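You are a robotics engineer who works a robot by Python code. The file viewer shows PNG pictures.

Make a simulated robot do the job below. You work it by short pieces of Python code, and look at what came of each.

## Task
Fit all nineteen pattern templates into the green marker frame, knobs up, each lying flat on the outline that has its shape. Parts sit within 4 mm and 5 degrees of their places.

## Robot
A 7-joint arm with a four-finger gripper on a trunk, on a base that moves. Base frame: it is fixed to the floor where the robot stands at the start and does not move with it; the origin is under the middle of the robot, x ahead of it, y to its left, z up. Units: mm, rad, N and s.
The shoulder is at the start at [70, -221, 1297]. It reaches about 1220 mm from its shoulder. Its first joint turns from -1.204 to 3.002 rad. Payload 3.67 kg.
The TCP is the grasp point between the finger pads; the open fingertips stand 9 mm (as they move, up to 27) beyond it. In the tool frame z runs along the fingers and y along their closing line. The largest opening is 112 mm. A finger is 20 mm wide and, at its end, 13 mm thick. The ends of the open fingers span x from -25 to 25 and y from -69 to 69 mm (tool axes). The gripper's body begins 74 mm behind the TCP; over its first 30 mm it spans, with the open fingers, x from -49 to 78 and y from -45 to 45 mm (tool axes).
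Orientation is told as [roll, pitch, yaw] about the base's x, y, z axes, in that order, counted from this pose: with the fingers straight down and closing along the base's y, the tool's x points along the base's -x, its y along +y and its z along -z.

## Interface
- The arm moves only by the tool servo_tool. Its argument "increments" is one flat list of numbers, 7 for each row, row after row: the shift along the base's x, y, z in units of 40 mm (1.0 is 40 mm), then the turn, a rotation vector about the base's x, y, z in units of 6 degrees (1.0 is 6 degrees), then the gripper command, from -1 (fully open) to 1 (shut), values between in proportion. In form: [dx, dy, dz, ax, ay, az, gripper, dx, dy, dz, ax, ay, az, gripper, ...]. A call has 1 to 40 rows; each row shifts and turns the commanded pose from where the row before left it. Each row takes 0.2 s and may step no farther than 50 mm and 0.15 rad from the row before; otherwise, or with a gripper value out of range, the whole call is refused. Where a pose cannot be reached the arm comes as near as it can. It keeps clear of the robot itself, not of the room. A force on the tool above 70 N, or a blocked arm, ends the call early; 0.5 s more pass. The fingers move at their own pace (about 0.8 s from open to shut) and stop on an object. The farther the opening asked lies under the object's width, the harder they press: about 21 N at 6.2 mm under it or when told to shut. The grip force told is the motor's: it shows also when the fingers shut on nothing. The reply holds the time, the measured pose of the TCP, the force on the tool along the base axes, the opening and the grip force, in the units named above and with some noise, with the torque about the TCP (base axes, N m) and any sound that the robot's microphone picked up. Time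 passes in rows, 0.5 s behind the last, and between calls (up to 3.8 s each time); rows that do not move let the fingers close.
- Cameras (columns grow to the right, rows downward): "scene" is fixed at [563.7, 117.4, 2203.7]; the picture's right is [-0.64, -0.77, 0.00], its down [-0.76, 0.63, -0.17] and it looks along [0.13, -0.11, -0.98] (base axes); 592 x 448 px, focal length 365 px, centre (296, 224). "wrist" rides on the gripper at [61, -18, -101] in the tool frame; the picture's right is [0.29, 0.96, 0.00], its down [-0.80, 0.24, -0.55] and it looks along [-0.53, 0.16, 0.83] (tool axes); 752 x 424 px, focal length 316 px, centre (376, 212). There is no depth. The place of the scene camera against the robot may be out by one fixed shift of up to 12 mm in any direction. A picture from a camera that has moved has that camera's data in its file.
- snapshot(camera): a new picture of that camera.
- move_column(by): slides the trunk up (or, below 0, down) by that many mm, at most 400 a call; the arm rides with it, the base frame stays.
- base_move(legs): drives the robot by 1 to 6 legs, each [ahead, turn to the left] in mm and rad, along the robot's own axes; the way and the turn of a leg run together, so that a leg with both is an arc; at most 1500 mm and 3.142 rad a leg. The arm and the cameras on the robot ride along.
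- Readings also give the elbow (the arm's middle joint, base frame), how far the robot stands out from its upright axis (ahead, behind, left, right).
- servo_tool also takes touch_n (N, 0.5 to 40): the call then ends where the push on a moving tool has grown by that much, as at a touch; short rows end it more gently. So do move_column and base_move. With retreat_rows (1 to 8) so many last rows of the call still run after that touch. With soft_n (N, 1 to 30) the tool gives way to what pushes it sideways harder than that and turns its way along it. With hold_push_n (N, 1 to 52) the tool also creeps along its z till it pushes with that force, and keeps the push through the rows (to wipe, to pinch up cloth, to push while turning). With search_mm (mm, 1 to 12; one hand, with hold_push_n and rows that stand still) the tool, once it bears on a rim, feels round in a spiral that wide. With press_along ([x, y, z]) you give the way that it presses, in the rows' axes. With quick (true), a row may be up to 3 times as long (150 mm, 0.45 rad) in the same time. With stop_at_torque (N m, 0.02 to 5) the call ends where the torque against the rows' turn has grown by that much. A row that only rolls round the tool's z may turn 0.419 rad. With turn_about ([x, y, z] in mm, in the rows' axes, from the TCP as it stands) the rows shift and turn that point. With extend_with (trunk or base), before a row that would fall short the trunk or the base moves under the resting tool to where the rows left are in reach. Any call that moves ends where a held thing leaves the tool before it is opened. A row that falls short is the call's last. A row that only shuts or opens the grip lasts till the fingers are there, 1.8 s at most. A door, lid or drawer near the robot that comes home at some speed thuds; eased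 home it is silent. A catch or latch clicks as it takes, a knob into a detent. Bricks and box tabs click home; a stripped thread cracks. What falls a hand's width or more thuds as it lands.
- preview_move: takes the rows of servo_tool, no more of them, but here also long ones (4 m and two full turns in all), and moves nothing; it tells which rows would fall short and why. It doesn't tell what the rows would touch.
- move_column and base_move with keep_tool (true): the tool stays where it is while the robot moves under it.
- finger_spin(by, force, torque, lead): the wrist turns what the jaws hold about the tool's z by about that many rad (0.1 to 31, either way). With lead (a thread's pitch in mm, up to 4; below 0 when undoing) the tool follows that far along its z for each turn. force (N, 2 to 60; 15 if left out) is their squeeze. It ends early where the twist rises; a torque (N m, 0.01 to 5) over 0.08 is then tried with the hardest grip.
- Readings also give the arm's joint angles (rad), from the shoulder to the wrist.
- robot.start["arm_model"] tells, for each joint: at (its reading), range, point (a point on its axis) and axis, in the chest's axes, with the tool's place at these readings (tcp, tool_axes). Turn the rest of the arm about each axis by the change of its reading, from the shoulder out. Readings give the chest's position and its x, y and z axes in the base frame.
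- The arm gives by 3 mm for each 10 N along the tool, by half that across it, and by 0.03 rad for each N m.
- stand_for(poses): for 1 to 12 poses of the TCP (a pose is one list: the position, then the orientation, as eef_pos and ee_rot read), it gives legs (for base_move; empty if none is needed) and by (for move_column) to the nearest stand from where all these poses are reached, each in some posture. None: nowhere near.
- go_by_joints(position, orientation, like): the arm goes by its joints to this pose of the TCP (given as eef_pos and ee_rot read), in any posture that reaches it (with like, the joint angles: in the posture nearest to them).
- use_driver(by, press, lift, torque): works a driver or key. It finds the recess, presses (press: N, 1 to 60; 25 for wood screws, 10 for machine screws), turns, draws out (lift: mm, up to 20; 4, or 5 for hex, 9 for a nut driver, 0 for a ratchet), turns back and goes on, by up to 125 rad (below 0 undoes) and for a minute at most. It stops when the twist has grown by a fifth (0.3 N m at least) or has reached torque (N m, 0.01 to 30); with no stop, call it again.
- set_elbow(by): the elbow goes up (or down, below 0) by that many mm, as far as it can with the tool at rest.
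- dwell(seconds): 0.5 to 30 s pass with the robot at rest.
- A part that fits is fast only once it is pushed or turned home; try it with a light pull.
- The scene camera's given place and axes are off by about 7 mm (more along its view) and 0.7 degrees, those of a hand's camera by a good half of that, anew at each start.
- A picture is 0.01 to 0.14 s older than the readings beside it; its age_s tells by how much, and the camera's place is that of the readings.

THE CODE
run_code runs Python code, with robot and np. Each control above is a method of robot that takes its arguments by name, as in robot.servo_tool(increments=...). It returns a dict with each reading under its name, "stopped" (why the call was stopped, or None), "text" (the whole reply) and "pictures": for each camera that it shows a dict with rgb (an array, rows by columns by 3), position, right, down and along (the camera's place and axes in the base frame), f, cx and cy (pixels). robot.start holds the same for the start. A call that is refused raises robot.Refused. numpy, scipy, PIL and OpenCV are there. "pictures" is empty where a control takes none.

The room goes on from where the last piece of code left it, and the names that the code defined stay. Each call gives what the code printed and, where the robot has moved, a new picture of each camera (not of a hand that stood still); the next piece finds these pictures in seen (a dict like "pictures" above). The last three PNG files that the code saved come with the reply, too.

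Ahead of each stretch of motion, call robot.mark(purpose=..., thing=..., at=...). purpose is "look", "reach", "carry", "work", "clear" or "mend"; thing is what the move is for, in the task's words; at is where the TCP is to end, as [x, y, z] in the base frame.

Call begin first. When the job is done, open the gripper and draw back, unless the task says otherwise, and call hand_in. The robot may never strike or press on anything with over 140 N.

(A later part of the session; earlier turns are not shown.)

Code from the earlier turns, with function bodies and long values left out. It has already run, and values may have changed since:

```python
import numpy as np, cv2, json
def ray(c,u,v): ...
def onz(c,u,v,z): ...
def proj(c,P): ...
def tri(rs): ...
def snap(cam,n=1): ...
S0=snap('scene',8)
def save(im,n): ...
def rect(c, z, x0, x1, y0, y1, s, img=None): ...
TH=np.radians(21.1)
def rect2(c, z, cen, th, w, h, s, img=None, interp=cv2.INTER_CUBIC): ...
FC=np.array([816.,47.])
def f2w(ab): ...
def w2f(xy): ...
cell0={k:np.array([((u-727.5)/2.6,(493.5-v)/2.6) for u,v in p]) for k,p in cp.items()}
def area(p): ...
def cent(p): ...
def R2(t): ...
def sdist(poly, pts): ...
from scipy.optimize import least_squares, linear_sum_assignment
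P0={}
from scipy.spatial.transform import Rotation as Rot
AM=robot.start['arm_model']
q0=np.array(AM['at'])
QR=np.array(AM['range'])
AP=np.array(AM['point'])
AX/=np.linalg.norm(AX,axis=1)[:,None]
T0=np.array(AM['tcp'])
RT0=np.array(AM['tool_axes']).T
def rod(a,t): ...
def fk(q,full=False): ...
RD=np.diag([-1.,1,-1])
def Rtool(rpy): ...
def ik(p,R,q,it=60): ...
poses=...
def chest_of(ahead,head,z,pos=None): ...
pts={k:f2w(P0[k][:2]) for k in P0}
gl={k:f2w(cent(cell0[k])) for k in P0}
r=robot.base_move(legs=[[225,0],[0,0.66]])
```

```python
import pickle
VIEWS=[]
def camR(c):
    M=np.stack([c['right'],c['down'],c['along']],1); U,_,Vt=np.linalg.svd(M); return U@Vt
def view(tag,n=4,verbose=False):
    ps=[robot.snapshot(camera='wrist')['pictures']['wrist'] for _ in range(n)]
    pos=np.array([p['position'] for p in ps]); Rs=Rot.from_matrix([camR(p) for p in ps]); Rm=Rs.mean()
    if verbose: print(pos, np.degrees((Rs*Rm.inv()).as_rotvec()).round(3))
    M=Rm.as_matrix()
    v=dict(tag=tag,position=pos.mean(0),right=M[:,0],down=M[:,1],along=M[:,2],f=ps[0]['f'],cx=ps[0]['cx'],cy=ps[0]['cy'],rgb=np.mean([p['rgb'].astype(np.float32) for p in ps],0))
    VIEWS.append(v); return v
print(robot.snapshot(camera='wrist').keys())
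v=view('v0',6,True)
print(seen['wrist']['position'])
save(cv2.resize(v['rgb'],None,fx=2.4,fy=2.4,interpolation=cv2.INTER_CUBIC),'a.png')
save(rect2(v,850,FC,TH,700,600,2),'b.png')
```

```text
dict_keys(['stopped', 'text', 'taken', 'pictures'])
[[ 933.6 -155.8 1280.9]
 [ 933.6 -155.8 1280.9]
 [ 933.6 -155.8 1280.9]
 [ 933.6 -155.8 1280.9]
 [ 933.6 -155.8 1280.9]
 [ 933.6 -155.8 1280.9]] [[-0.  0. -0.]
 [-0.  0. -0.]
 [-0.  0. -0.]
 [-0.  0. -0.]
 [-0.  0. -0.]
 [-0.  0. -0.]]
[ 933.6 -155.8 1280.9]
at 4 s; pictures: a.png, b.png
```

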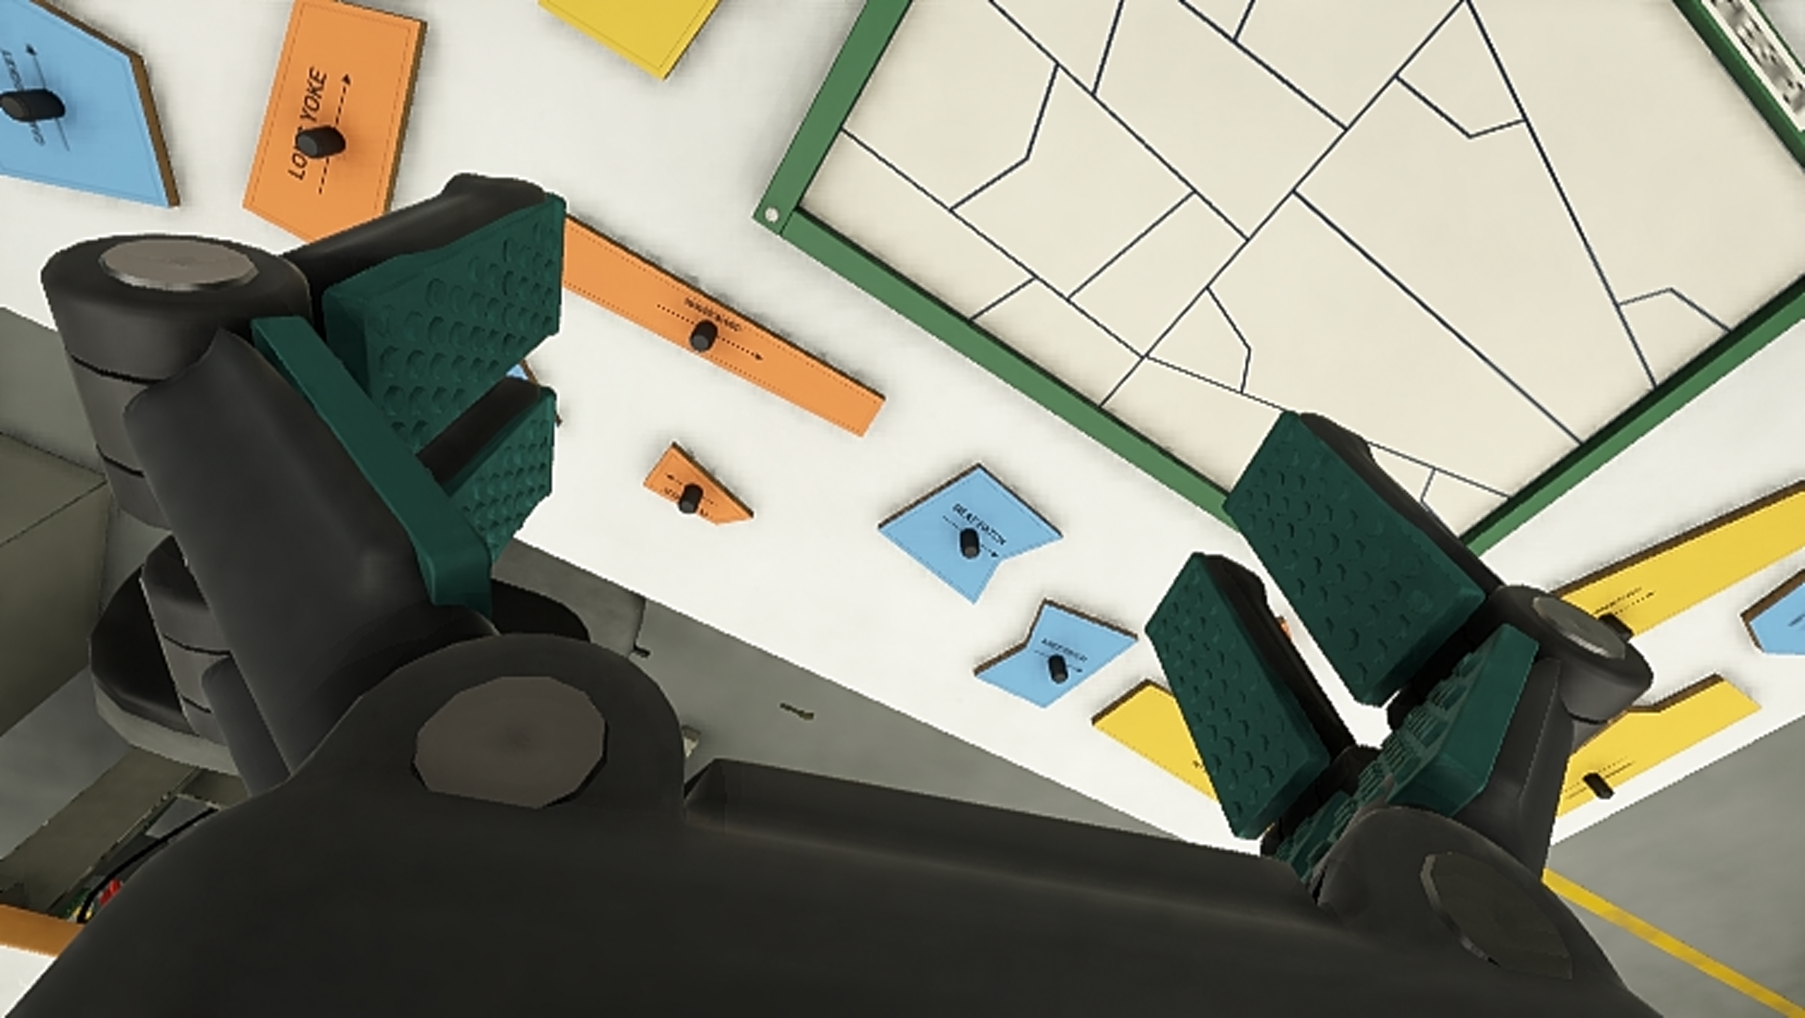

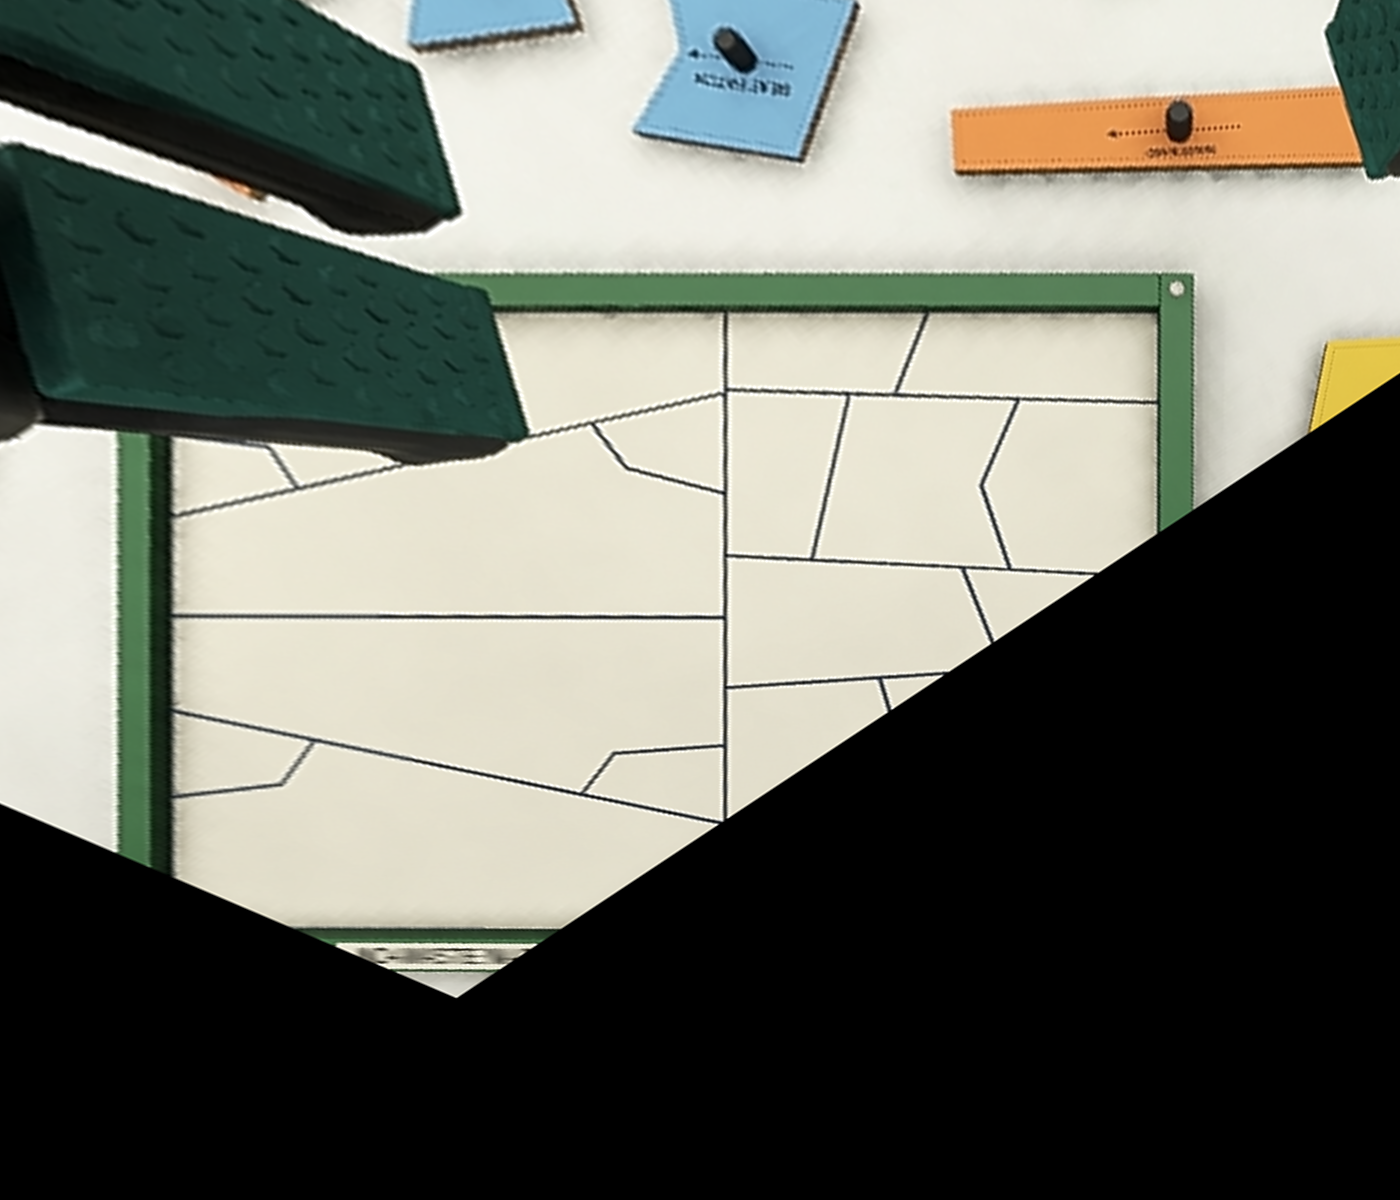

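```python
Rt=Rtool(r['ee_rot']); pt=np.array(r['eef_pos'])
print(r['ee_rot'],r['eef_pos'])
CM_R=Rt.T@camR(v); CM_t=Rt.T@(v['position']-pt)
print(CM_R,CM_t)
Rt_=Rtool(robot.start['ee_rot']); print(Rt_.T@camR(robot.start['pictures']['wrist']), Rt_.T@(robot.start['pictures']['wrist']['position']-np.array(robot.start['eef_pos'])))
ct=dict(position=CM_t,right=CM_R[:,0],down=CM_R[:,1],along=CM_R[:,2],f=v['f'],cx=v['cx'],cy=v['cy'])
for uv,y in [((235,82),-56),((234,138),-56),((231,163),-56),((231,204),-56),((536,172),56),((510,210),56),((497,231),56),((477,260),56),((617,247),56),((572,293),56),((555,316),56),((518,349),56)]:
    o,d=ray(ct,*uv); print(uv,(o+d*(y-o[1])/d[1]).round(1))
save(cv2.resize(v['rgb'][0:110,0:190],None,fx=8,fy=8,interpolation=cv2.INTER_CUBIC),'a.png')
save(cv2.resize(v['rgb'][160:370,450:700],None,fx=5,fy=5,interpolation=cv2.INTER_CUBIC)*2.2,'b.png')
```

```text
[0.0, -0.002, 0.662] [971.3, -103.3, 1179.8]
[[ 2.87343096e-01 -7.97946391e-01 -5.29825917e-01]
 [ 9.57827337e-01  2.39875307e-01  1.58198069e-01]
 [ 8.58576524e-04 -5.52938870e-01  8.33221380e-01]] [  61.80561418  -18.23610751 -101.22381359]
[[ 0.28742238 -0.79755284 -0.53037519]
 [ 0.95780234  0.23832381  0.16067493]
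 [-0.00174571 -0.55417617  0.83239758]] [  62.4         -18.99789047 -102.11904895]
(235, 82) [ 28.  -56.    7.5]
(234, 138) [  7.6 -56.    9.3]
(231, 163) [ -1.9 -56.    7.6]
(231, 204) [-22.4 -56.    9.9]
(536, 172) [27.5 56.   8.2]
(510, 210) [ 8.7 56.   9.1]
(497, 231) [-2.5 56.   8.9]
(477, 260) [-21.1  56.    9.8]
(617, 247) [ 29.5  56.  -38.6]
(572, 293) [ 11.1  56.  -38.1]
(555, 316) [  1.9  56.  -39.2]
(518, 349) [-18.2  56.  -37.6]
at 4 s; pictures: a.png, b.png
```

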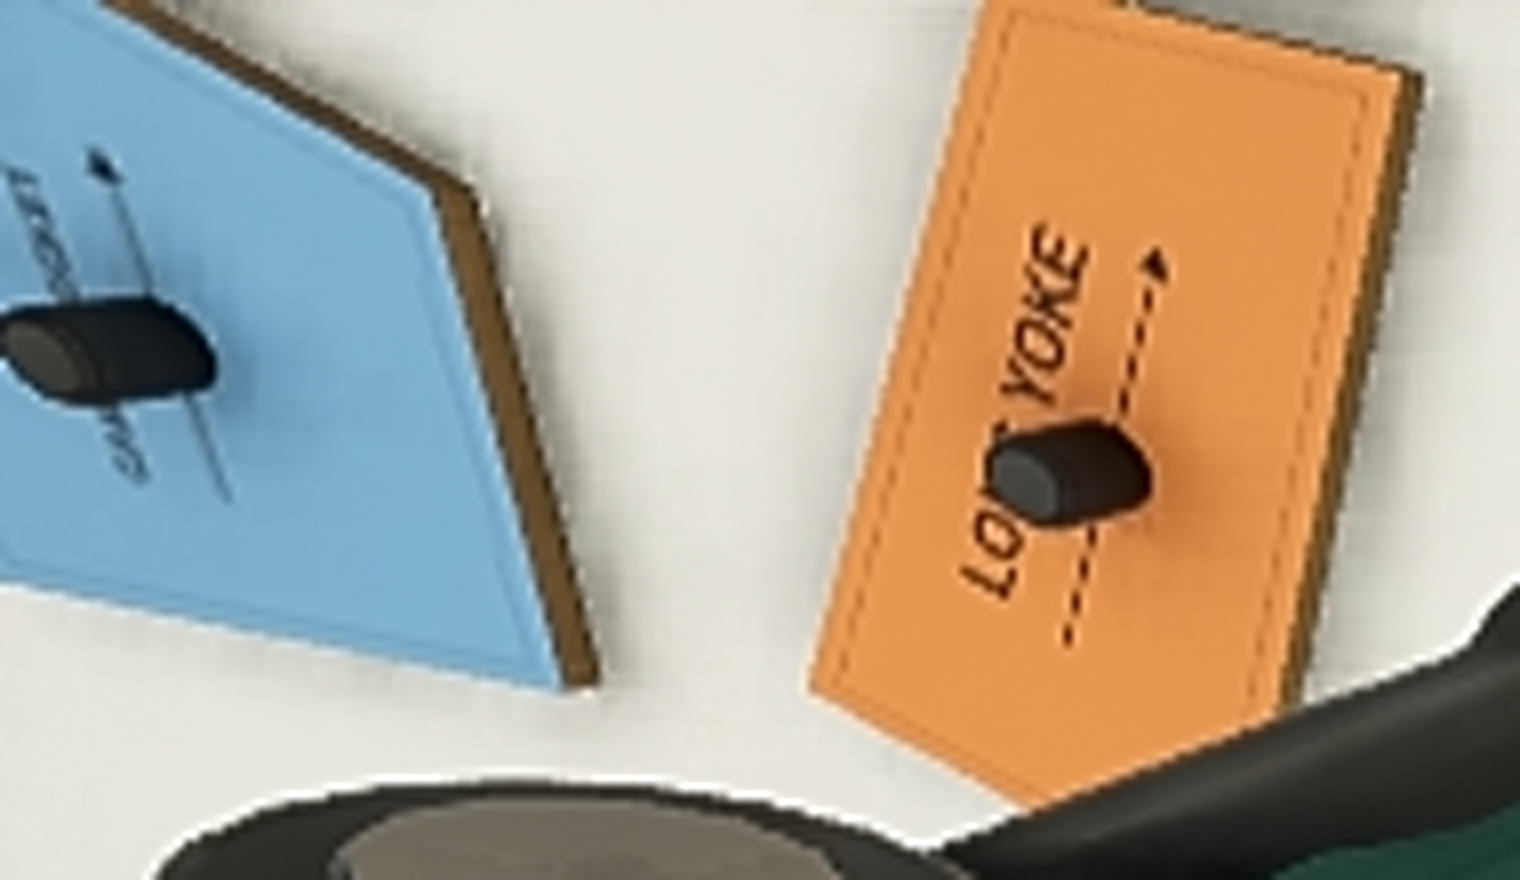

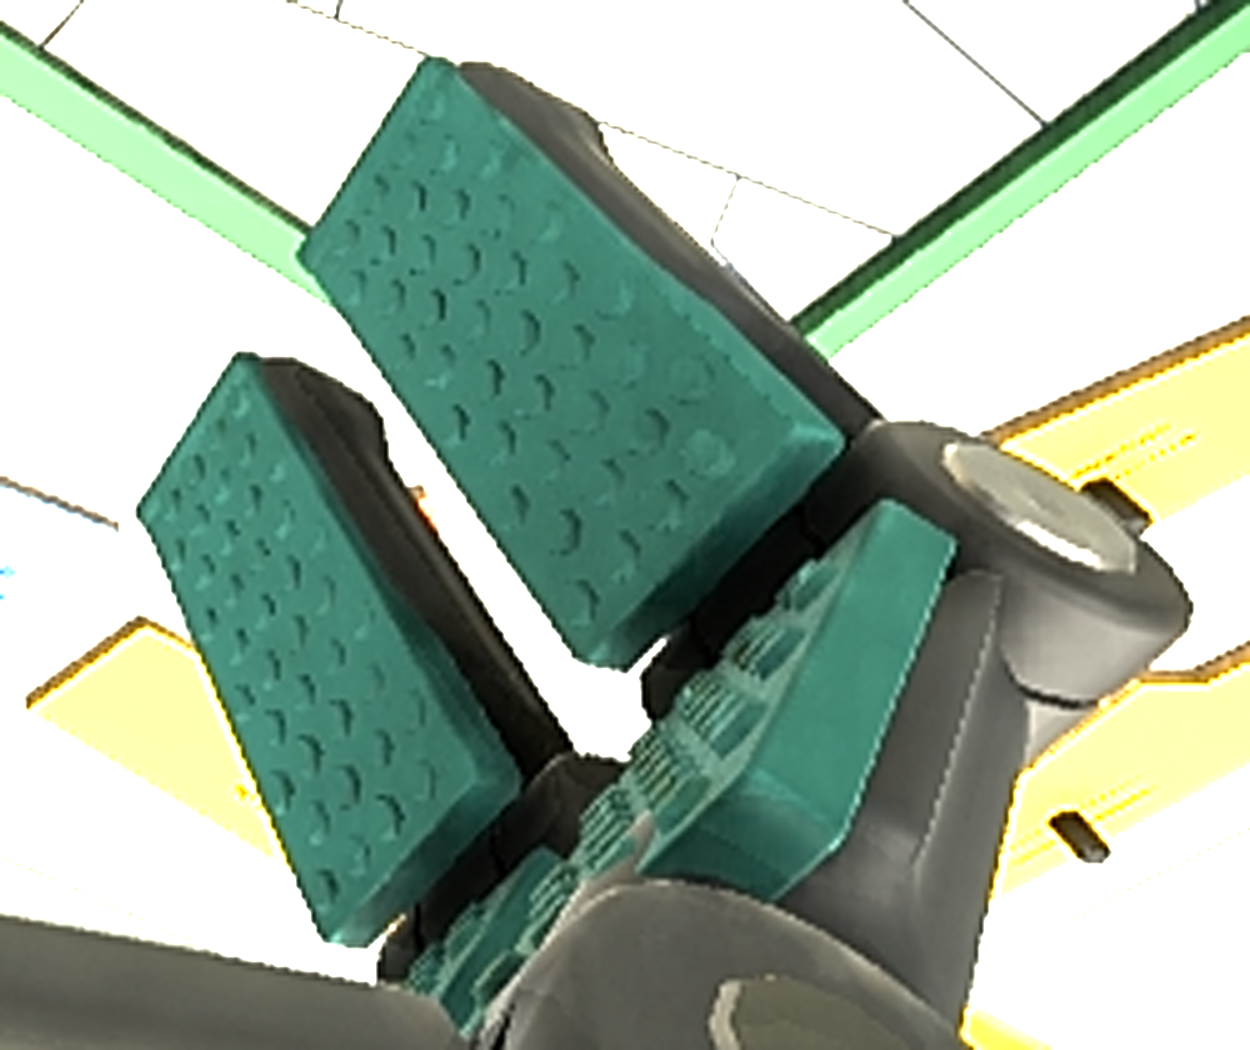

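```python
ST=dict(r=r,g=-1.0)
def wrap(a): return (a+np.pi)%(2*np.pi)-np.pi
def gcmd(w): return float(1-w/56)
def Ryaw(psi): return Rot.from_euler('z',psi).as_matrix()@RD
def cur():
    r=ST['r']; return np.array(r['eef_pos'],float),Rtool(r['ee_rot'])
ST['yaw']=r['ee_rot'][2]   # unwrapped world yaw
def upd(r):
    ST['r']=r; ST['yaw']=ST['yaw']+wrap(r['ee_rot'][2]-ST['yaw'])
def brief(r):
    print('t',r['time'],'pos',r['eef_pos'],'f',w2f(r['eef_pos']).round(1),'rot',r['ee_rot'],'F',r['contact_force'],'open',r['opening'],r['finger_force'],'q',np.round(r['joint angles'],2),'elb',r['elbow'],'chz',r['chest position'][2],'stop',r['stopped'])
    ex=[l for l in r['text'].split('\n') if l.split(':')[0] not in ('time','eef_pos','ee_rot','contact_force','ft_torque','opening','finger_force','joint angles','elbow','trunk travel left (down, up)','robot x, y, heading','stands out','chest position','chest axes')]
    if ex: print('   ',ex)
def plan(way,p0=None,y0=None,R0=None,vmax=42.,wmax=0.135,blend=35.,ramp=2.5):
    # way: list of (pos, unwrapped yaw). Smooth path with rounded corners; returns rows without grip
    if p0 is None: p0,R0=cur(); y0=ST['yaw']
    K=np.array([[*p0,y0]]+[[*p,y] for p,y in way],float)
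    sc=np.array([1,1,1,vmax/wmax])
    def ln(d): return np.maximum(np.linalg.norm(d[...,:3],axis=-1),np.abs(d[...,3])*sc[3])
    pts=[K[0]]
    for i in range(1,len(K)-1):
        la,lb=ln(K[i]-K[i-1]),ln(K[i+1]-K[i])
        A=K[i]+(K[i-1]-K[i])*min(0.5,blend/max(la,1e-6)); B=K[i]+(K[i+1]-K[i])*min(0.5,blend/max(lb,1e-6))
        for t in np.linspace(0,1,9): pts.append((1-t)**2*A+2*t*(1-t)*K[i]+t*t*B)
    pts.append(K[-1]); pts=np.array(pts)
    S=np.r_[0,np.cumsum(ln(np.diff(pts,axis=0))+1e-9)]
    n=1
    while True:
        w=np.minimum(1,np.minimum(np.arange(n)+0.8,n-np.arange(n)-0.3)/ramp)
        if w.sum()*vmax>=S[-1]: break
        n+=1
    s=np.r_[0,np.cumsum(w)]/w.sum()*S[-1]
    Q=np.stack([np.interp(s,S,pts[:,j]) for j in range(4)],1)
    tilt=Rot.from_matrix(R0@Ryaw(y0).T).as_rotvec()
    Rs=[Rot.from_rotvec(tilt*(1-si/S[-1])).as_matrix()@Ryaw(q[3]) for q,si in zip(Q,s)]
    rows=[np.r_[(Q[i+1,:3]-Q[i,:3])/40,Rot.from_matrix(Rs[i+1]@Rs[i].T).as_rotvec()/np.radians(6)] for i in range(n)]
    return np.array(rows),Q
def run(rows,g=None,**kw):
    g=ST['g'] if g is None else g
    g=np.broadcast_to(g,(len(rows),))
    for i in range(0,len(rows),40):
        inc=np.c_[rows[i:i+40],g[i:i+40]]
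        r=robot.servo_tool(increments=[float(x) for x in inc.ravel()],**kw)
        ST['yaw']+=rows[i:i+40,5].sum()*np.radians(6) if not r['stopped'] else 0
        upd(r); ST['g']=float(inc[-1,6])
        if r['stopped']: break
    brief(r); return r
def prev(rows):
    return robot.preview_move(increments=[float(x) for x in np.c_[rows,np.full(len(rows),ST['g'])][:40].ravel()])['text']
def W(a,b,z): return np.r_[f2w([a,b]),z]
def Y(d): return TH+np.radians(d)
rows,Q=plan([(W(60,0,1130),Y(-25)),(W(-180,0,1070),Y(-75)),(W(-402,70,960),Y(-97))])
print(len(rows),prev(rows))
robot.mark(purpose="reach",thing="yellow pattern template (front leg outline)",at=[float(x) for x in W(-402,70,890)])
rows,Q=plan([(W(60,0,1130),Y(-25))])
r=run(rows); print(Q[-1]); v=view('v1'); v['r']=r
Rt=Rtool(r['ee_rot']); print(Rt.T@(v['position']-np.array(r['eef_pos'])))
```

```text
20 every row is in reach
t 6.2 pos [839.7, -10.8, 1128.9] f [62.5  1.3] rot [0.001, 0.004, -0.065] F [0.4, 0.2, -0.4] open 111.9 0.1 q [ 2.31  1.46  0.94  2.39  1.7   1.59 -1.52] elb [798.7, -487.8, 1340.6] chz 1297.6 stop None
    ["joints allow a turn about the tool's z of: [4.363, -1.396]"]
[ 8.37599808e+02 -8.97721209e+00  1.13000000e+03 -6.80678408e-02]
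[  61.96549831  -16.52917053 -103.86955059]
at 6 s; pictures: scene, wrist
```

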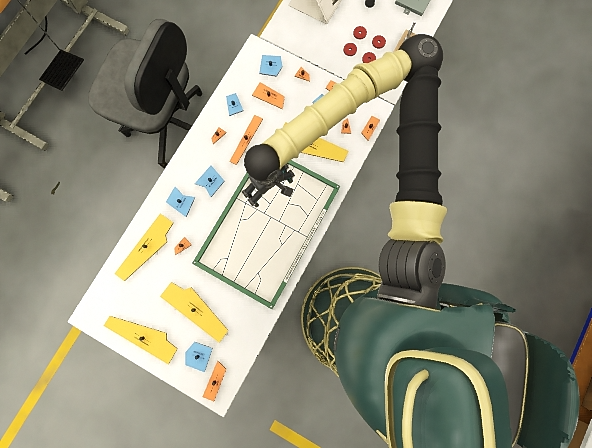

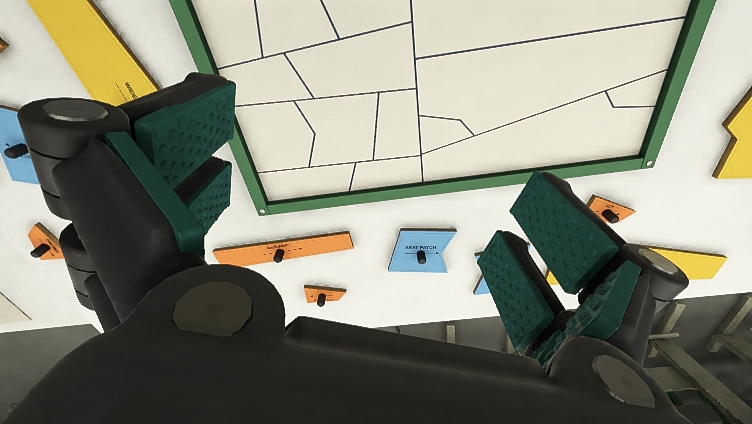

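```python
CM_t=np.array([61.4,-18.3,-101.2]); al=np.array([-0.5301,0.1590,0.8329]); al/=np.linalg.norm(al); rt_=np.array([0.2874,0.9578,0]); rt_-=al*(rt_@al); rt_/=np.linalg.norm(rt_)
CM_R=np.stack([rt_,np.cross(al,rt_),al],1)
def tool_of(v):
    R=camR(v)@CM_R.T; return np.array(v['position'])-R@CM_t,R
def rpy(R): return Rot.from_matrix(R@RD).as_euler('xyz')
def view(tag,n=3):
    ps=[robot.snapshot(camera='wrist')['pictures']['wrist']]
    while len(ps)<n:
        p=robot.snapshot(camera='wrist')['pictures']['wrist']
        if np.abs(p['position']-ps[-1]['position']).max()>0.05:
            print('still moving',p['position']-ps[-1]['position']); ps=[]
        ps.append(p)
    M=camR(ps[-1])
    v=dict(tag=tag,position=np.array(ps[-1]['position'],float),right=M[:,0],down=M[:,1],along=M[:,2],f=ps[0]['f'],cx=ps[0]['cx'],cy=ps[0]['cy'],rgb=np.mean([p['rgb'].astype(np.float32) for p in ps],0),r=ST['r'],g=ST['g'])
    VIEWS.append(v); ST['v']=v
    p,R=tool_of(v); ST['pose']=(p,R); e=rpy(R); ST['yaw']+=wrap(e[2]-ST['yaw'])
    print(tag,'tcp',p.round(2),'rpy',e.round(4)); return v
def cur():
    if ST.get('v') is not None and ST['v']['r'] is ST['r']: return ST['pose']
    r=ST['r']; return np.array(r['eef_pos'],float),Rtool(r['ee_rot'])
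for v in VIEWS: 
    p,R=tool_of(v); print(p.round(2),rpy(R).round(4))
VIEWS[0]['g']=-1; VIEWS[1]['g']=-1
v=VIEWS.pop(); v=view('v1')
rows,Q=plan([(W(-200,0,1070),Y(-80))])
r=run(rows,g=np.linspace(-1,gcmd(30),len(rows)+1)[1:]); print(Q[-1]); v=view('v2')
```

```text
[ 970.97 -103.6  1179.79] [-0.0009 -0.0017  0.662 ]
[ 839.05   -9.02 1131.44] [-0.0003  0.0058 -0.0635]
v1 tcp [ 839.05   -9.02 1131.44] rpy [-0.0003  0.0058 -0.0635]
t 8.7 pos [744.2, 231.9, 1067.8] f [-198.4   -0.4] rot [0.0, 0.0, -1.034] F [1.3, 0.2, 0.7] open 30.0 0.1 q [ 2.06  0.78  1.    2.28  1.71  1.19 -0.07] elb [914.7, -185.4, 1463.5] chz 1296.4 stop None
    ["joints allow a turn about the tool's z of: [4.014, -2.793]"]
[ 7.44000638e+02  2.33590707e+02  1.07000000e+03 -1.02799893e+00]
v2 tcp [ 743.5   232.24 1069.32] rpy [-6.0000e-04 -4.0000e-04 -1.0315e+00]
at 9 s; pictures: scene, wrist
```

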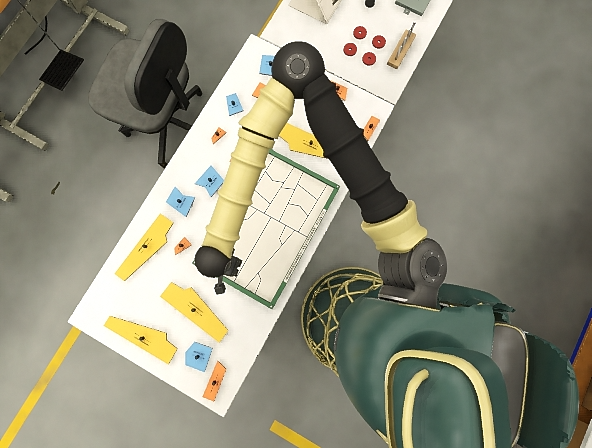

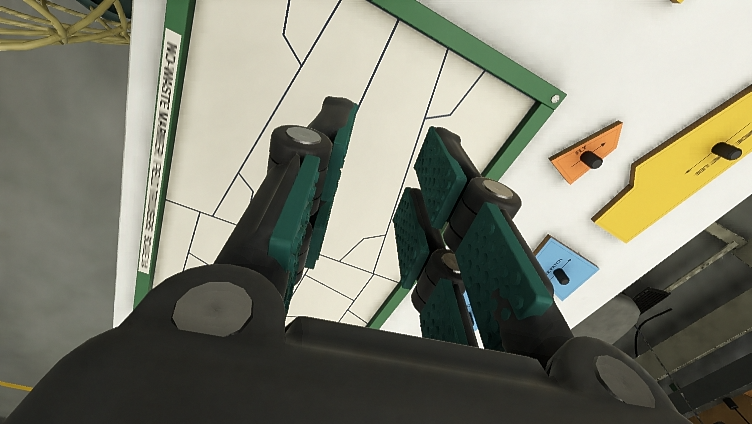

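```python
from scipy.ndimage import map_coordinates
def px2f(p): return np.array([(p[0]-727.5)/2.6,(493.5-p[1])/2.6])
LN={'V':[(800,100),(800,895)],'L1':[(85,367),(800,205)],'L2':[(85,495),(800,495)],'L3':[(85,620),(800,757)],
'H1':[(800,202),(1360,216)],'H2':[(800,414),(1360,439)],'H3':[(800,584),(1360,545)],'H4':[(800,796),(1360,816)],
'g1a':[(85,263),(208,277)],'g1b':[(208,277),(245,328)],'g2a':[(800,336),(668,303)],'g2b':[(668,303),(638,243)],
'g3a':[(800,658),(655,669)],'g3b':[(655,669),(613,718)],'g4a':[(85,728),(225,712)],'g4b':[(225,712),(270,655)],
'c1':[(1058,100),(1025,207)],'c2':[(958,206),(912,418)],'c3a':[(1178,211),(1128,320)],'c3b':[(1128,320),(1164,430)],
'c4':[(1108,427),(1158,558)],'c5a':[(1000,570),(1037,683)],'c5b':[(1037,683),(987,802)],'c6':[(1222,555),(1172,808)],
'WL':[(85,100),(85,895)],'WR':[(1360,100),(1360,895)],'WT':[(85,100),(1360,100)],'WB':[(85,895),(1360,895)]}
LN0={k:np.array([px2f(p) for p in v]) for k,v in LN.items()}
LK=list(LN0)
CELL={'Y1':['WT','WL','g1a','g1b','L1','V'],'G1':['g1a','WL','L1','g1b'],'Y2':['L1','WL','L2','V','g2a','g2b'],'G2':['L1','g2b','g2a','V'],
'Y3':['L2','WL','L3','g3b','g3a','V'],'G3':['g3a','g3b','L3','V'],'G4':['L3','WL','g4a','g4b'],'Y4':['g4a','WL','WB','V','L3','g4b'],
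'O1':['WT','V','H1','c1'],'O2':['WT','c1','H1','WR'],'B1':['H1','V','H2','c2'],'B2':['H1','c2','H2','c3b','c3a'],'B3':['H1','c3a','c3b','H2','WR'],
'O3':['H2','V','H3','c4'],'O4':['H2','c4','H3','WR'],'B4':['H3','V','H4','c5b','c5a'],'B5':['H3','c5a','c5b','H4','c6'],'B6':['H3','c6','H4','WR'],'O5':['H4','V','WB','WR']}
def perp(d): d=d/np.linalg.norm(d); return np.array([-d[1],d[0]])
M=dict(zp=850.,mount=np.zeros(6),L={k:v.copy() for k,v in LN0.items()},df=0.)
def inter(A,B):
    t=np.linalg.solve(np.stack([A[1]-A[0],B[0]-B[1]],1),B[0]-A[0]); return A[0]+t[0]*(A[1]-A[0])
def cellpoly(k,g=0.,L=None):
    L=M['L'] if L is None else L
    ls=CELL[k]; p=np.array([inter(L[ls[i-1]],L[ls[i]]) for i in range(len(ls))])
    assert area(p)>0,k
    return inset(p,g) if g else p
def inset(p,g):
    g=np.broadcast_to(g,(len(p),))
    E=[np.array([p[i],p[(i+1)%len(p)]])+g[i]*perp(p[(i+1)%len(p)]-p[i]) for i in range(len(p))]
    return np.array([inter(E[i-1],E[i]) for i in range(len(p))])
for k in CELL: cellpoly(k)
def cam(v,mount=None,d=None,df=None):
    mount=M['mount'] if mount is None else mount
    d=v.get('d',np.zeros(6)) if d is None else d
    p,R=tool_of(v)
    p=p+d[:3]; R=Rot.from_rotvec(d[3:]).as_matrix()@R
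    Rc=R@Rot.from_rotvec(mount[3:]).as_matrix()@CM_R
    return dict(position=p+R@(CM_t+mount[:3]),right=Rc[:,0],down=Rc[:,1],along=Rc[:,2],f=v['f']+(M['df'] if df is None else df),cx=v['cx'],cy=v['cy'],rgb=v['rgb'])
def back(c,uv,z):
    uv=np.asarray(uv,float)
    d=c['along']+c['right']*((uv[...,0:1]-c['cx'])/c['f'])+c['down']*((uv[...,1:2]-c['cy'])/c['f'])
    return c['position']+d*((z-c['position'][2])/d[...,2:3])
def P3(ab,z): ab=np.asarray(ab,float); return np.concatenate([f2w(ab),np.full(ab.shape[:-1]+(1,),z)],-1)
def samp(img,uv):
    if img.ndim==2: return map_coordinates(img,[uv[...,1]-0.5,uv[...,0]-0.5],order=1,mode='nearest')
    return np.stack([samp(img[...,i],uv) for i in range(3)],-1)
def inimg(uv,m=3): return (uv[...,0]>m)&(uv[...,0]<752-m)&(uv[...,1]>m)&(uv[...,1]<424-m)
def ridges(v,win=3.,skip=()):
    c=cam(v); im=v['rgb']; gray=im@np.array([.3,.59,.11]); out=[]
    for k in LK:
        if k[0]=='W' or k in skip: continue
        A,B=M['L'][k]; l=np.linalg.norm(B-A); n=perp(B-A)
        ts=np.arange(4,l-4,2.0)/l; P=A+ts[:,None]*(B-A)
        dep=(P3(P,M['zp'])-c['position'])@c['along']
        uv=proj(c,P3(P,M['zp'])); t2=proj(c,P3(P+(B-A)/l,M['zp']))-uv; n2=proj(c,P3(P+n,M['zp']))-uv
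        nn=np.stack([-t2[:,1],t2[:,0]],1); nn/=np.linalg.norm(nn,axis=1)[:,None]; sc=np.abs((n2*nn).sum(1))
        last=None
        for i in np.where(inimg(uv,5)&(dep>20)&(sc>0.35))[0]:
            if last is not None and np.linalg.norm(uv[i]-last)<2: continue
            last=uv[i]
            hw=0.9*sc[i]+2.2; w=win*sc[i]+0.5
            s=np.arange(-w-hw,w+hw+.01,0.25); pts=uv[i]+s[:,None]*nn[i]
            if not inimg(pts[[0,-1]],1).all(): continue
            pr=samp(gray,pts); k0=int(hw*4)
            j=k0+np.argmin(pr[k0:len(s)-k0]); 
            lo,hi=pr[j-k0],pr[j+k0]; col=samp(im,pts[[j-k0,j+k0]])
            if min(lo,hi)<140 or abs(lo-hi)>25 or pr[j]>0.75*min(lo,hi): continue
            if (col.max(1)-col.min(1)).max()>45 or (col[:,0]<col[:,2]).any(): continue
            bg=(lo+hi)/2; wt=np.clip((bg-pr[j-k0:j+k0+1])-0.2*(bg-pr[j]),0,None)
            s0=(wt*s[j-k0:j+k0+1]).sum()/wt.sum()
            out.append((LK.index(k),*(uv[i]+s0*nn[i]),sc[i]))
    return np.array(out).reshape(-1,4)
def ba(views,sp=0.4,sr=0.0012,fitf=False,verbose=True):
    nl=len(LK); nv=len(views)
    N0=np.array([perp(LN0[k][1]-LN0[k][0]) for k in LK]); E0=np.array([LN0[k] for k in LK])
    def un(x):
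        E=E0+x[8:8+2*nl].reshape(nl,2)[:,:,None]*N0[:,None,:]
        return x[0],x[1:7]*np.array([1,1,1,1e-3,1e-3,1e-3]),x[7],E,x[8+2*nl:].reshape(nv,6)*np.array([1,1,1,1e-3,1e-3,1e-3])
    def res(x,split=False):
        zp,mo,df,E,D=un(x); T=E[:,1]-E[:,0]; N=np.stack([-T[:,1],T[:,0]],1); N/=np.linalg.norm(N,axis=1)[:,None]
        rs=[]
        for v,d in zip(views,D):
            o=v['obs']; c=cam(v,mo,d,df); ab=w2f(back(c,o[:,1:3],zp)); li=o[:,0].astype(int)
            rs.append(((ab-E[li,0])*N[li]).sum(1)*o[:,3])
        if split: return rs
        rr=np.concatenate(rs)/0.5; rr=rr/np.sqrt(1+(rr/1.5)**2)**.5
        return np.concatenate([rr,(D[:,:3]/sp).ravel(),(D[:,3:]/sr).ravel(),mo[:3]/3,mo[3:]/0.006,[df/(2 if fitf else 0.01)],x[8:8+2*nl]/20])
    x0=np.r_[M['zp'],M['mount']*np.array([1,1,1,1e3,1e3,1e3]),M['df'],np.array([((M['L'][k]-LN0[k])@N0[i]) for i,k in enumerate(LK)]).ravel(),np.concatenate([v.get('d',np.zeros(6))*np.array([1,1,1,1e3,1e3,1e3]) for v in views])]
    s=least_squares(res,x0,x_scale='jac',max_nfev=15)
    zp,mo,df,E,D=un(s.x); M.update(zp=zp,mount=mo,df=df)
    for i,k in enumerate(LK):
        if k[0]!='W': M['L'][k]=E[i]
    for v,d in zip(views,D): v['d']=d
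    if verbose:
        sd=np.sqrt(np.diag(np.linalg.inv(s.jac.T@s.jac)))
        print('zp',round(zp,2),'mount',mo[:3].round(2),(mo[3:]*1e3).round(1),'df',round(df,2),'sd',sd[:8].round(2))
        for v,d,r_ in zip(views,D,res(s.x,True)): print('  ',v['tag'],len(r_),'med px',np.median(np.abs(r_)).round(3),d[:3].round(2),(d[3:]*1e3).round(1))
for win in [9,5,2]:
    for v in VIEWS: v['obs']=ridges(v,win)
    ba(VIEWS)
def draw(v,s=2,polys=()):
    c=cam(v); im=cv2.resize(np.clip(v['rgb'],0,255).astype(np.uint8),None,fx=s,fy=s,interpolation=cv2.INTER_CUBIC)
    for o in v.get('obs',[]): cv2.circle(im,(int((o[1]*s-.5)*16),int((o[2]*s-.5)*16)),20,(255,0,0),-1,cv2.LINE_AA,4)
    for P,col in polys:
        cv2.polylines(im,[((proj(c,P)*s-.5)*16).astype(np.int32)],True,col,1,cv2.LINE_AA,4)
    return im
save(np.vstack([draw(v,1.5) for v in VIEWS]),'a.png')
```

```text
zp 869.34 mount [-4.62  1.1   0.1 ] [-6.  -0.4 -1.4] df 0.0 sd [3.59 1.71 1.86 3.   1.74 1.74 4.72 0.01]
   v0 266 med px 0.049 [0.11 0.07 0.29] [0.5 0.1 1. ]
   v1 377 med px 0.052 [-0.22 -0.04 -0.34] [-0.5  0.7 -0.1]
   v2 348 med px 0.057 [ 0.17 -0.1   0.05] [-0.2 -0.5 -0.8]
zp 867.95 mount [-4.05  0.29  0.07] [-5.8  0.4 -1.5] df -0.0 sd [3.5  1.61 1.65 3.   1.12 1.25 4.66 0.01]
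   v0 447 med px 0.039 [0.08 0.07 0.32] [0.6 0.4 1. ]
   v1 504 med px 0.056 [-0.16 -0.09 -0.42] [-0.5  0.5 -0.1]
   v2 377 med px 0.055 [ 0.14 -0.05  0.1 ] [-0.3 -0.3 -0.9]
zp 867.28 mount [-3.62 -0.05  0.07] [-5.7  0.4 -1.4] df -0.0 sd [3.5  1.61 1.66 3.   1.13 1.25 4.66 0.01]
   v0 447 med px 0.037 [0.08 0.06 0.34] [0.7 0.5 1. ]
   v1 497 med px 0.058 [-0.15 -0.09 -0.37] [-0.5  0.5 -0.1]
   v2 378 med px 0.053 [ 0.14 -0.04  0.03] [-0.3 -0.2 -0.9]
at 9 s; pictures: a.png
```

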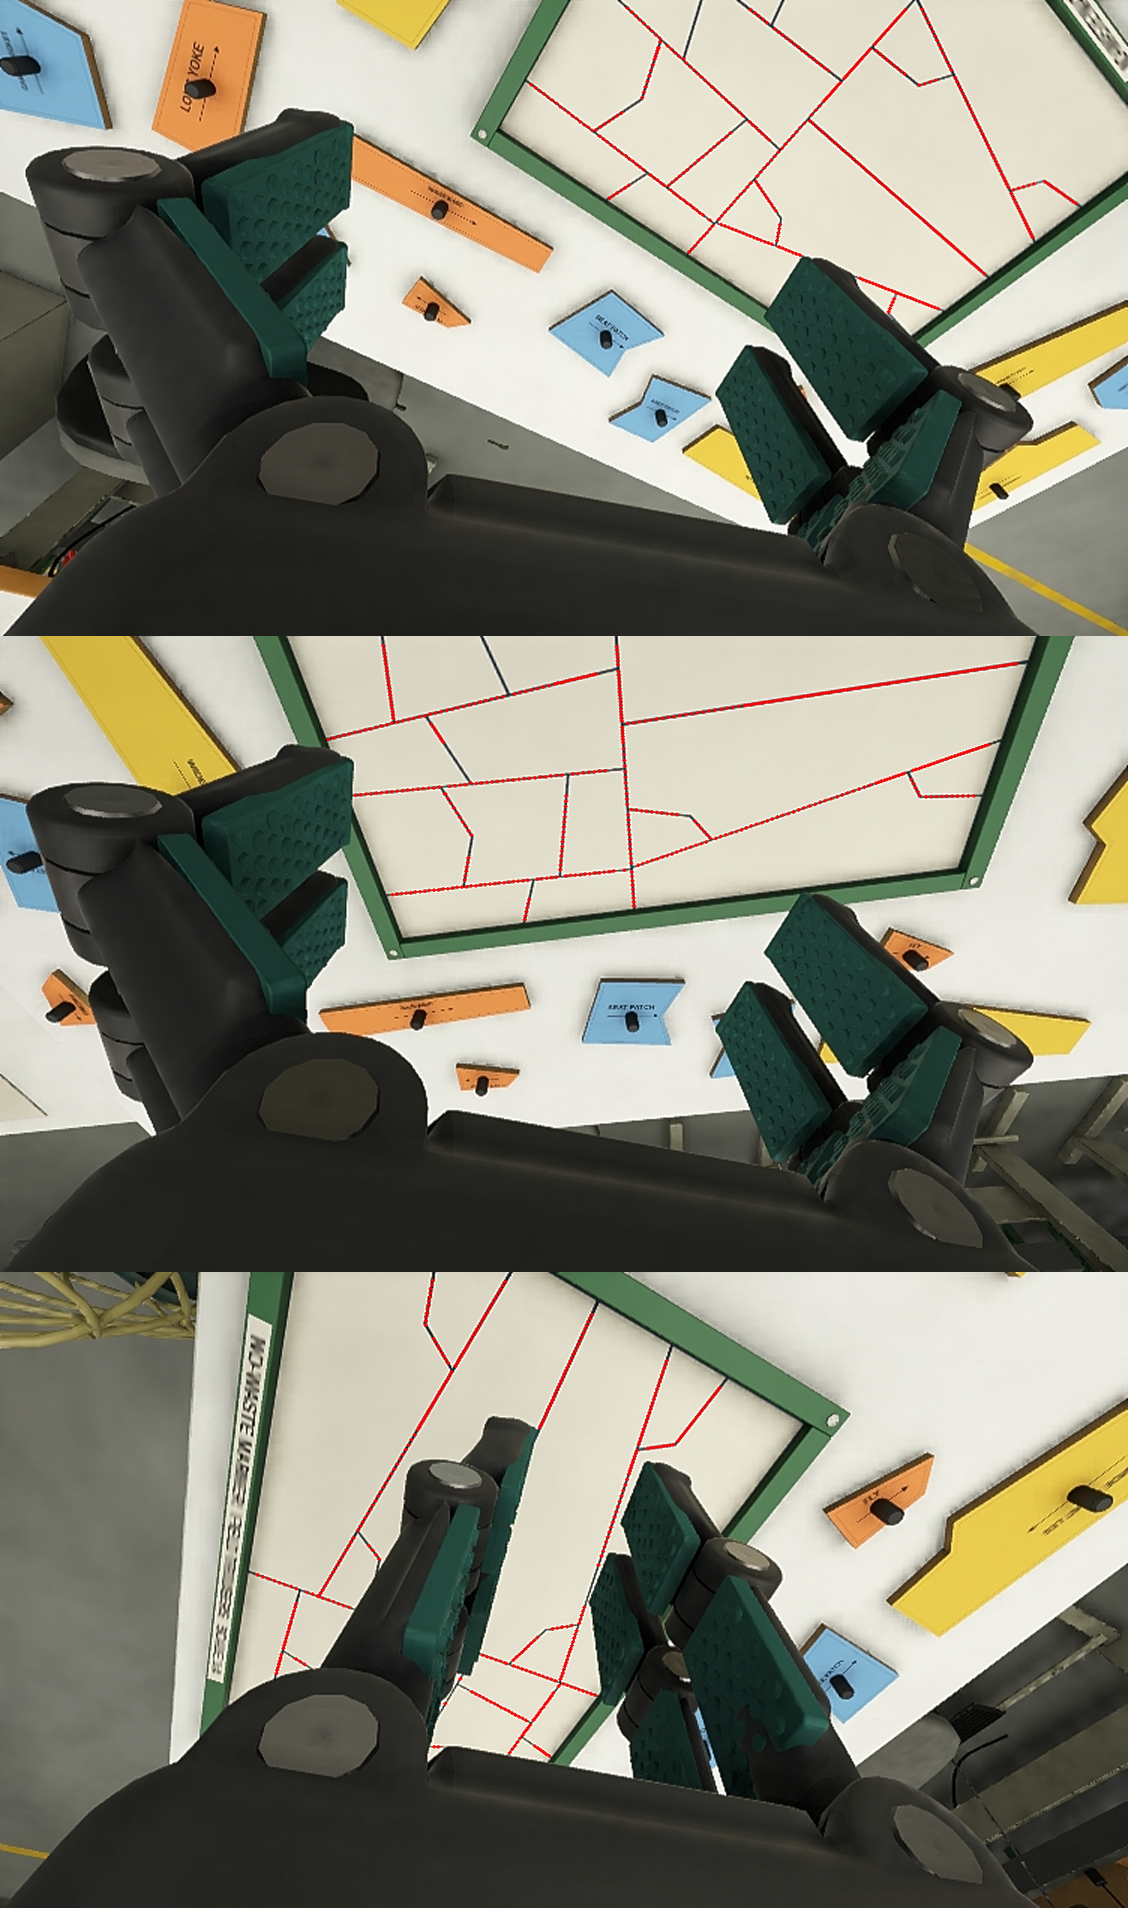

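```python
for k in ['c5a','c5b','c6','c4','c3b']: print(k,M['L'][k].round(1).tolist(),[int((v['obs'][:,0]==LK.index(k)).sum()) for v in VIEWS])
for win in [14,6,2]:
    for v in VIEWS:
        o=ridges(v,2.); o2=ridges(v,win); 
        miss=[LK.index('c5a')]
        v['obs']=np.vstack([o[~np.isin(o[:,0],miss)],o2[np.isin(o2[:,0],miss)]])
    ba(VIEWS,verbose=win==2)
print({k:int(sum((v['obs'][:,0]==i).sum() for v in VIEWS)) for i,k in enumerate(LK)})
ims=[rect2(cam(v),M['zp'],FC,TH,560,380,1.6) for v in VIEWS]
ims=[np.clip(i,0,255).astype(np.uint8) for i in ims]
for im in ims:
    for k in CELL:
        p=cellpoly(k); q=np.stack([p[:,0]*1.6+(im.shape[1]-1)/2,-p[:,1]*1.6+(im.shape[0]-1)/2],1)
        cv2.polylines(im,[(q*16).astype(np.int32)],True,(255,0,0),1,cv2.LINE_AA,4)
save(np.vstack([np.hstack(ims[:2]),np.hstack([ims[2],ims[2]*0])]),'a.png')
save(rect2(cam(VIEWS[2]),M['zp']+10,f2w([0,-160]),TH,340,50,5),'b.png')
```

```text
c5a [[104.8, -29.4], [119.0, -72.9]] [0, 0, 0]
c5b [[108.7, -68.5], [89.5, -114.3]] [0, 0, 3]
c6 [[176.1, -20.9], [157.9, -118.4]] [0, 22, 0]
c4 [[153.4, 28.3], [145.1, -32.6]] [2, 8, 0]
c3b [[139.6, 62.0], [154.2, 20.0]] [12, 10, 2]
zp 867.31 mount [-3.71 -0.17  0.07] [-5.8  0.4 -1.9] df -0.0 sd [3.5  1.61 1.65 3.   1.13 1.25 4.64 0.01]
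   v0 455 med px 0.04 [0.08 0.06 0.35] [0.6 0.5 1. ]
   v1 510 med px 0.055 [-0.15 -0.09 -0.4 ] [-0.5  0.5 -0.1]
   v2 377 med px 0.056 [ 0.14 -0.04  0.05] [-0.3 -0.1 -0.9]
{'V': 175, 'L1': 204, 'L2': 208, 'L3': 151, 'H1': 117, 'H2': 86, 'H3': 72, 'H4': 21, 'g1a': 30, 'g1b': 19, 'g2a': 31, 'g2b': 15, 'g3a': 9, 'g3b': 8, 'g4a': 24, 'g4b': 13, 'c1': 18, 'c2': 48, 'c3a': 13, 'c3b': 24, 'c4': 11, 'c5a': 20, 'c5b': 3, 'c6': 22, 'WL': 0, 'WR': 0, 'WT': 0, 'WB': 0}
at 9 s; pictures: a.png, b.png
```

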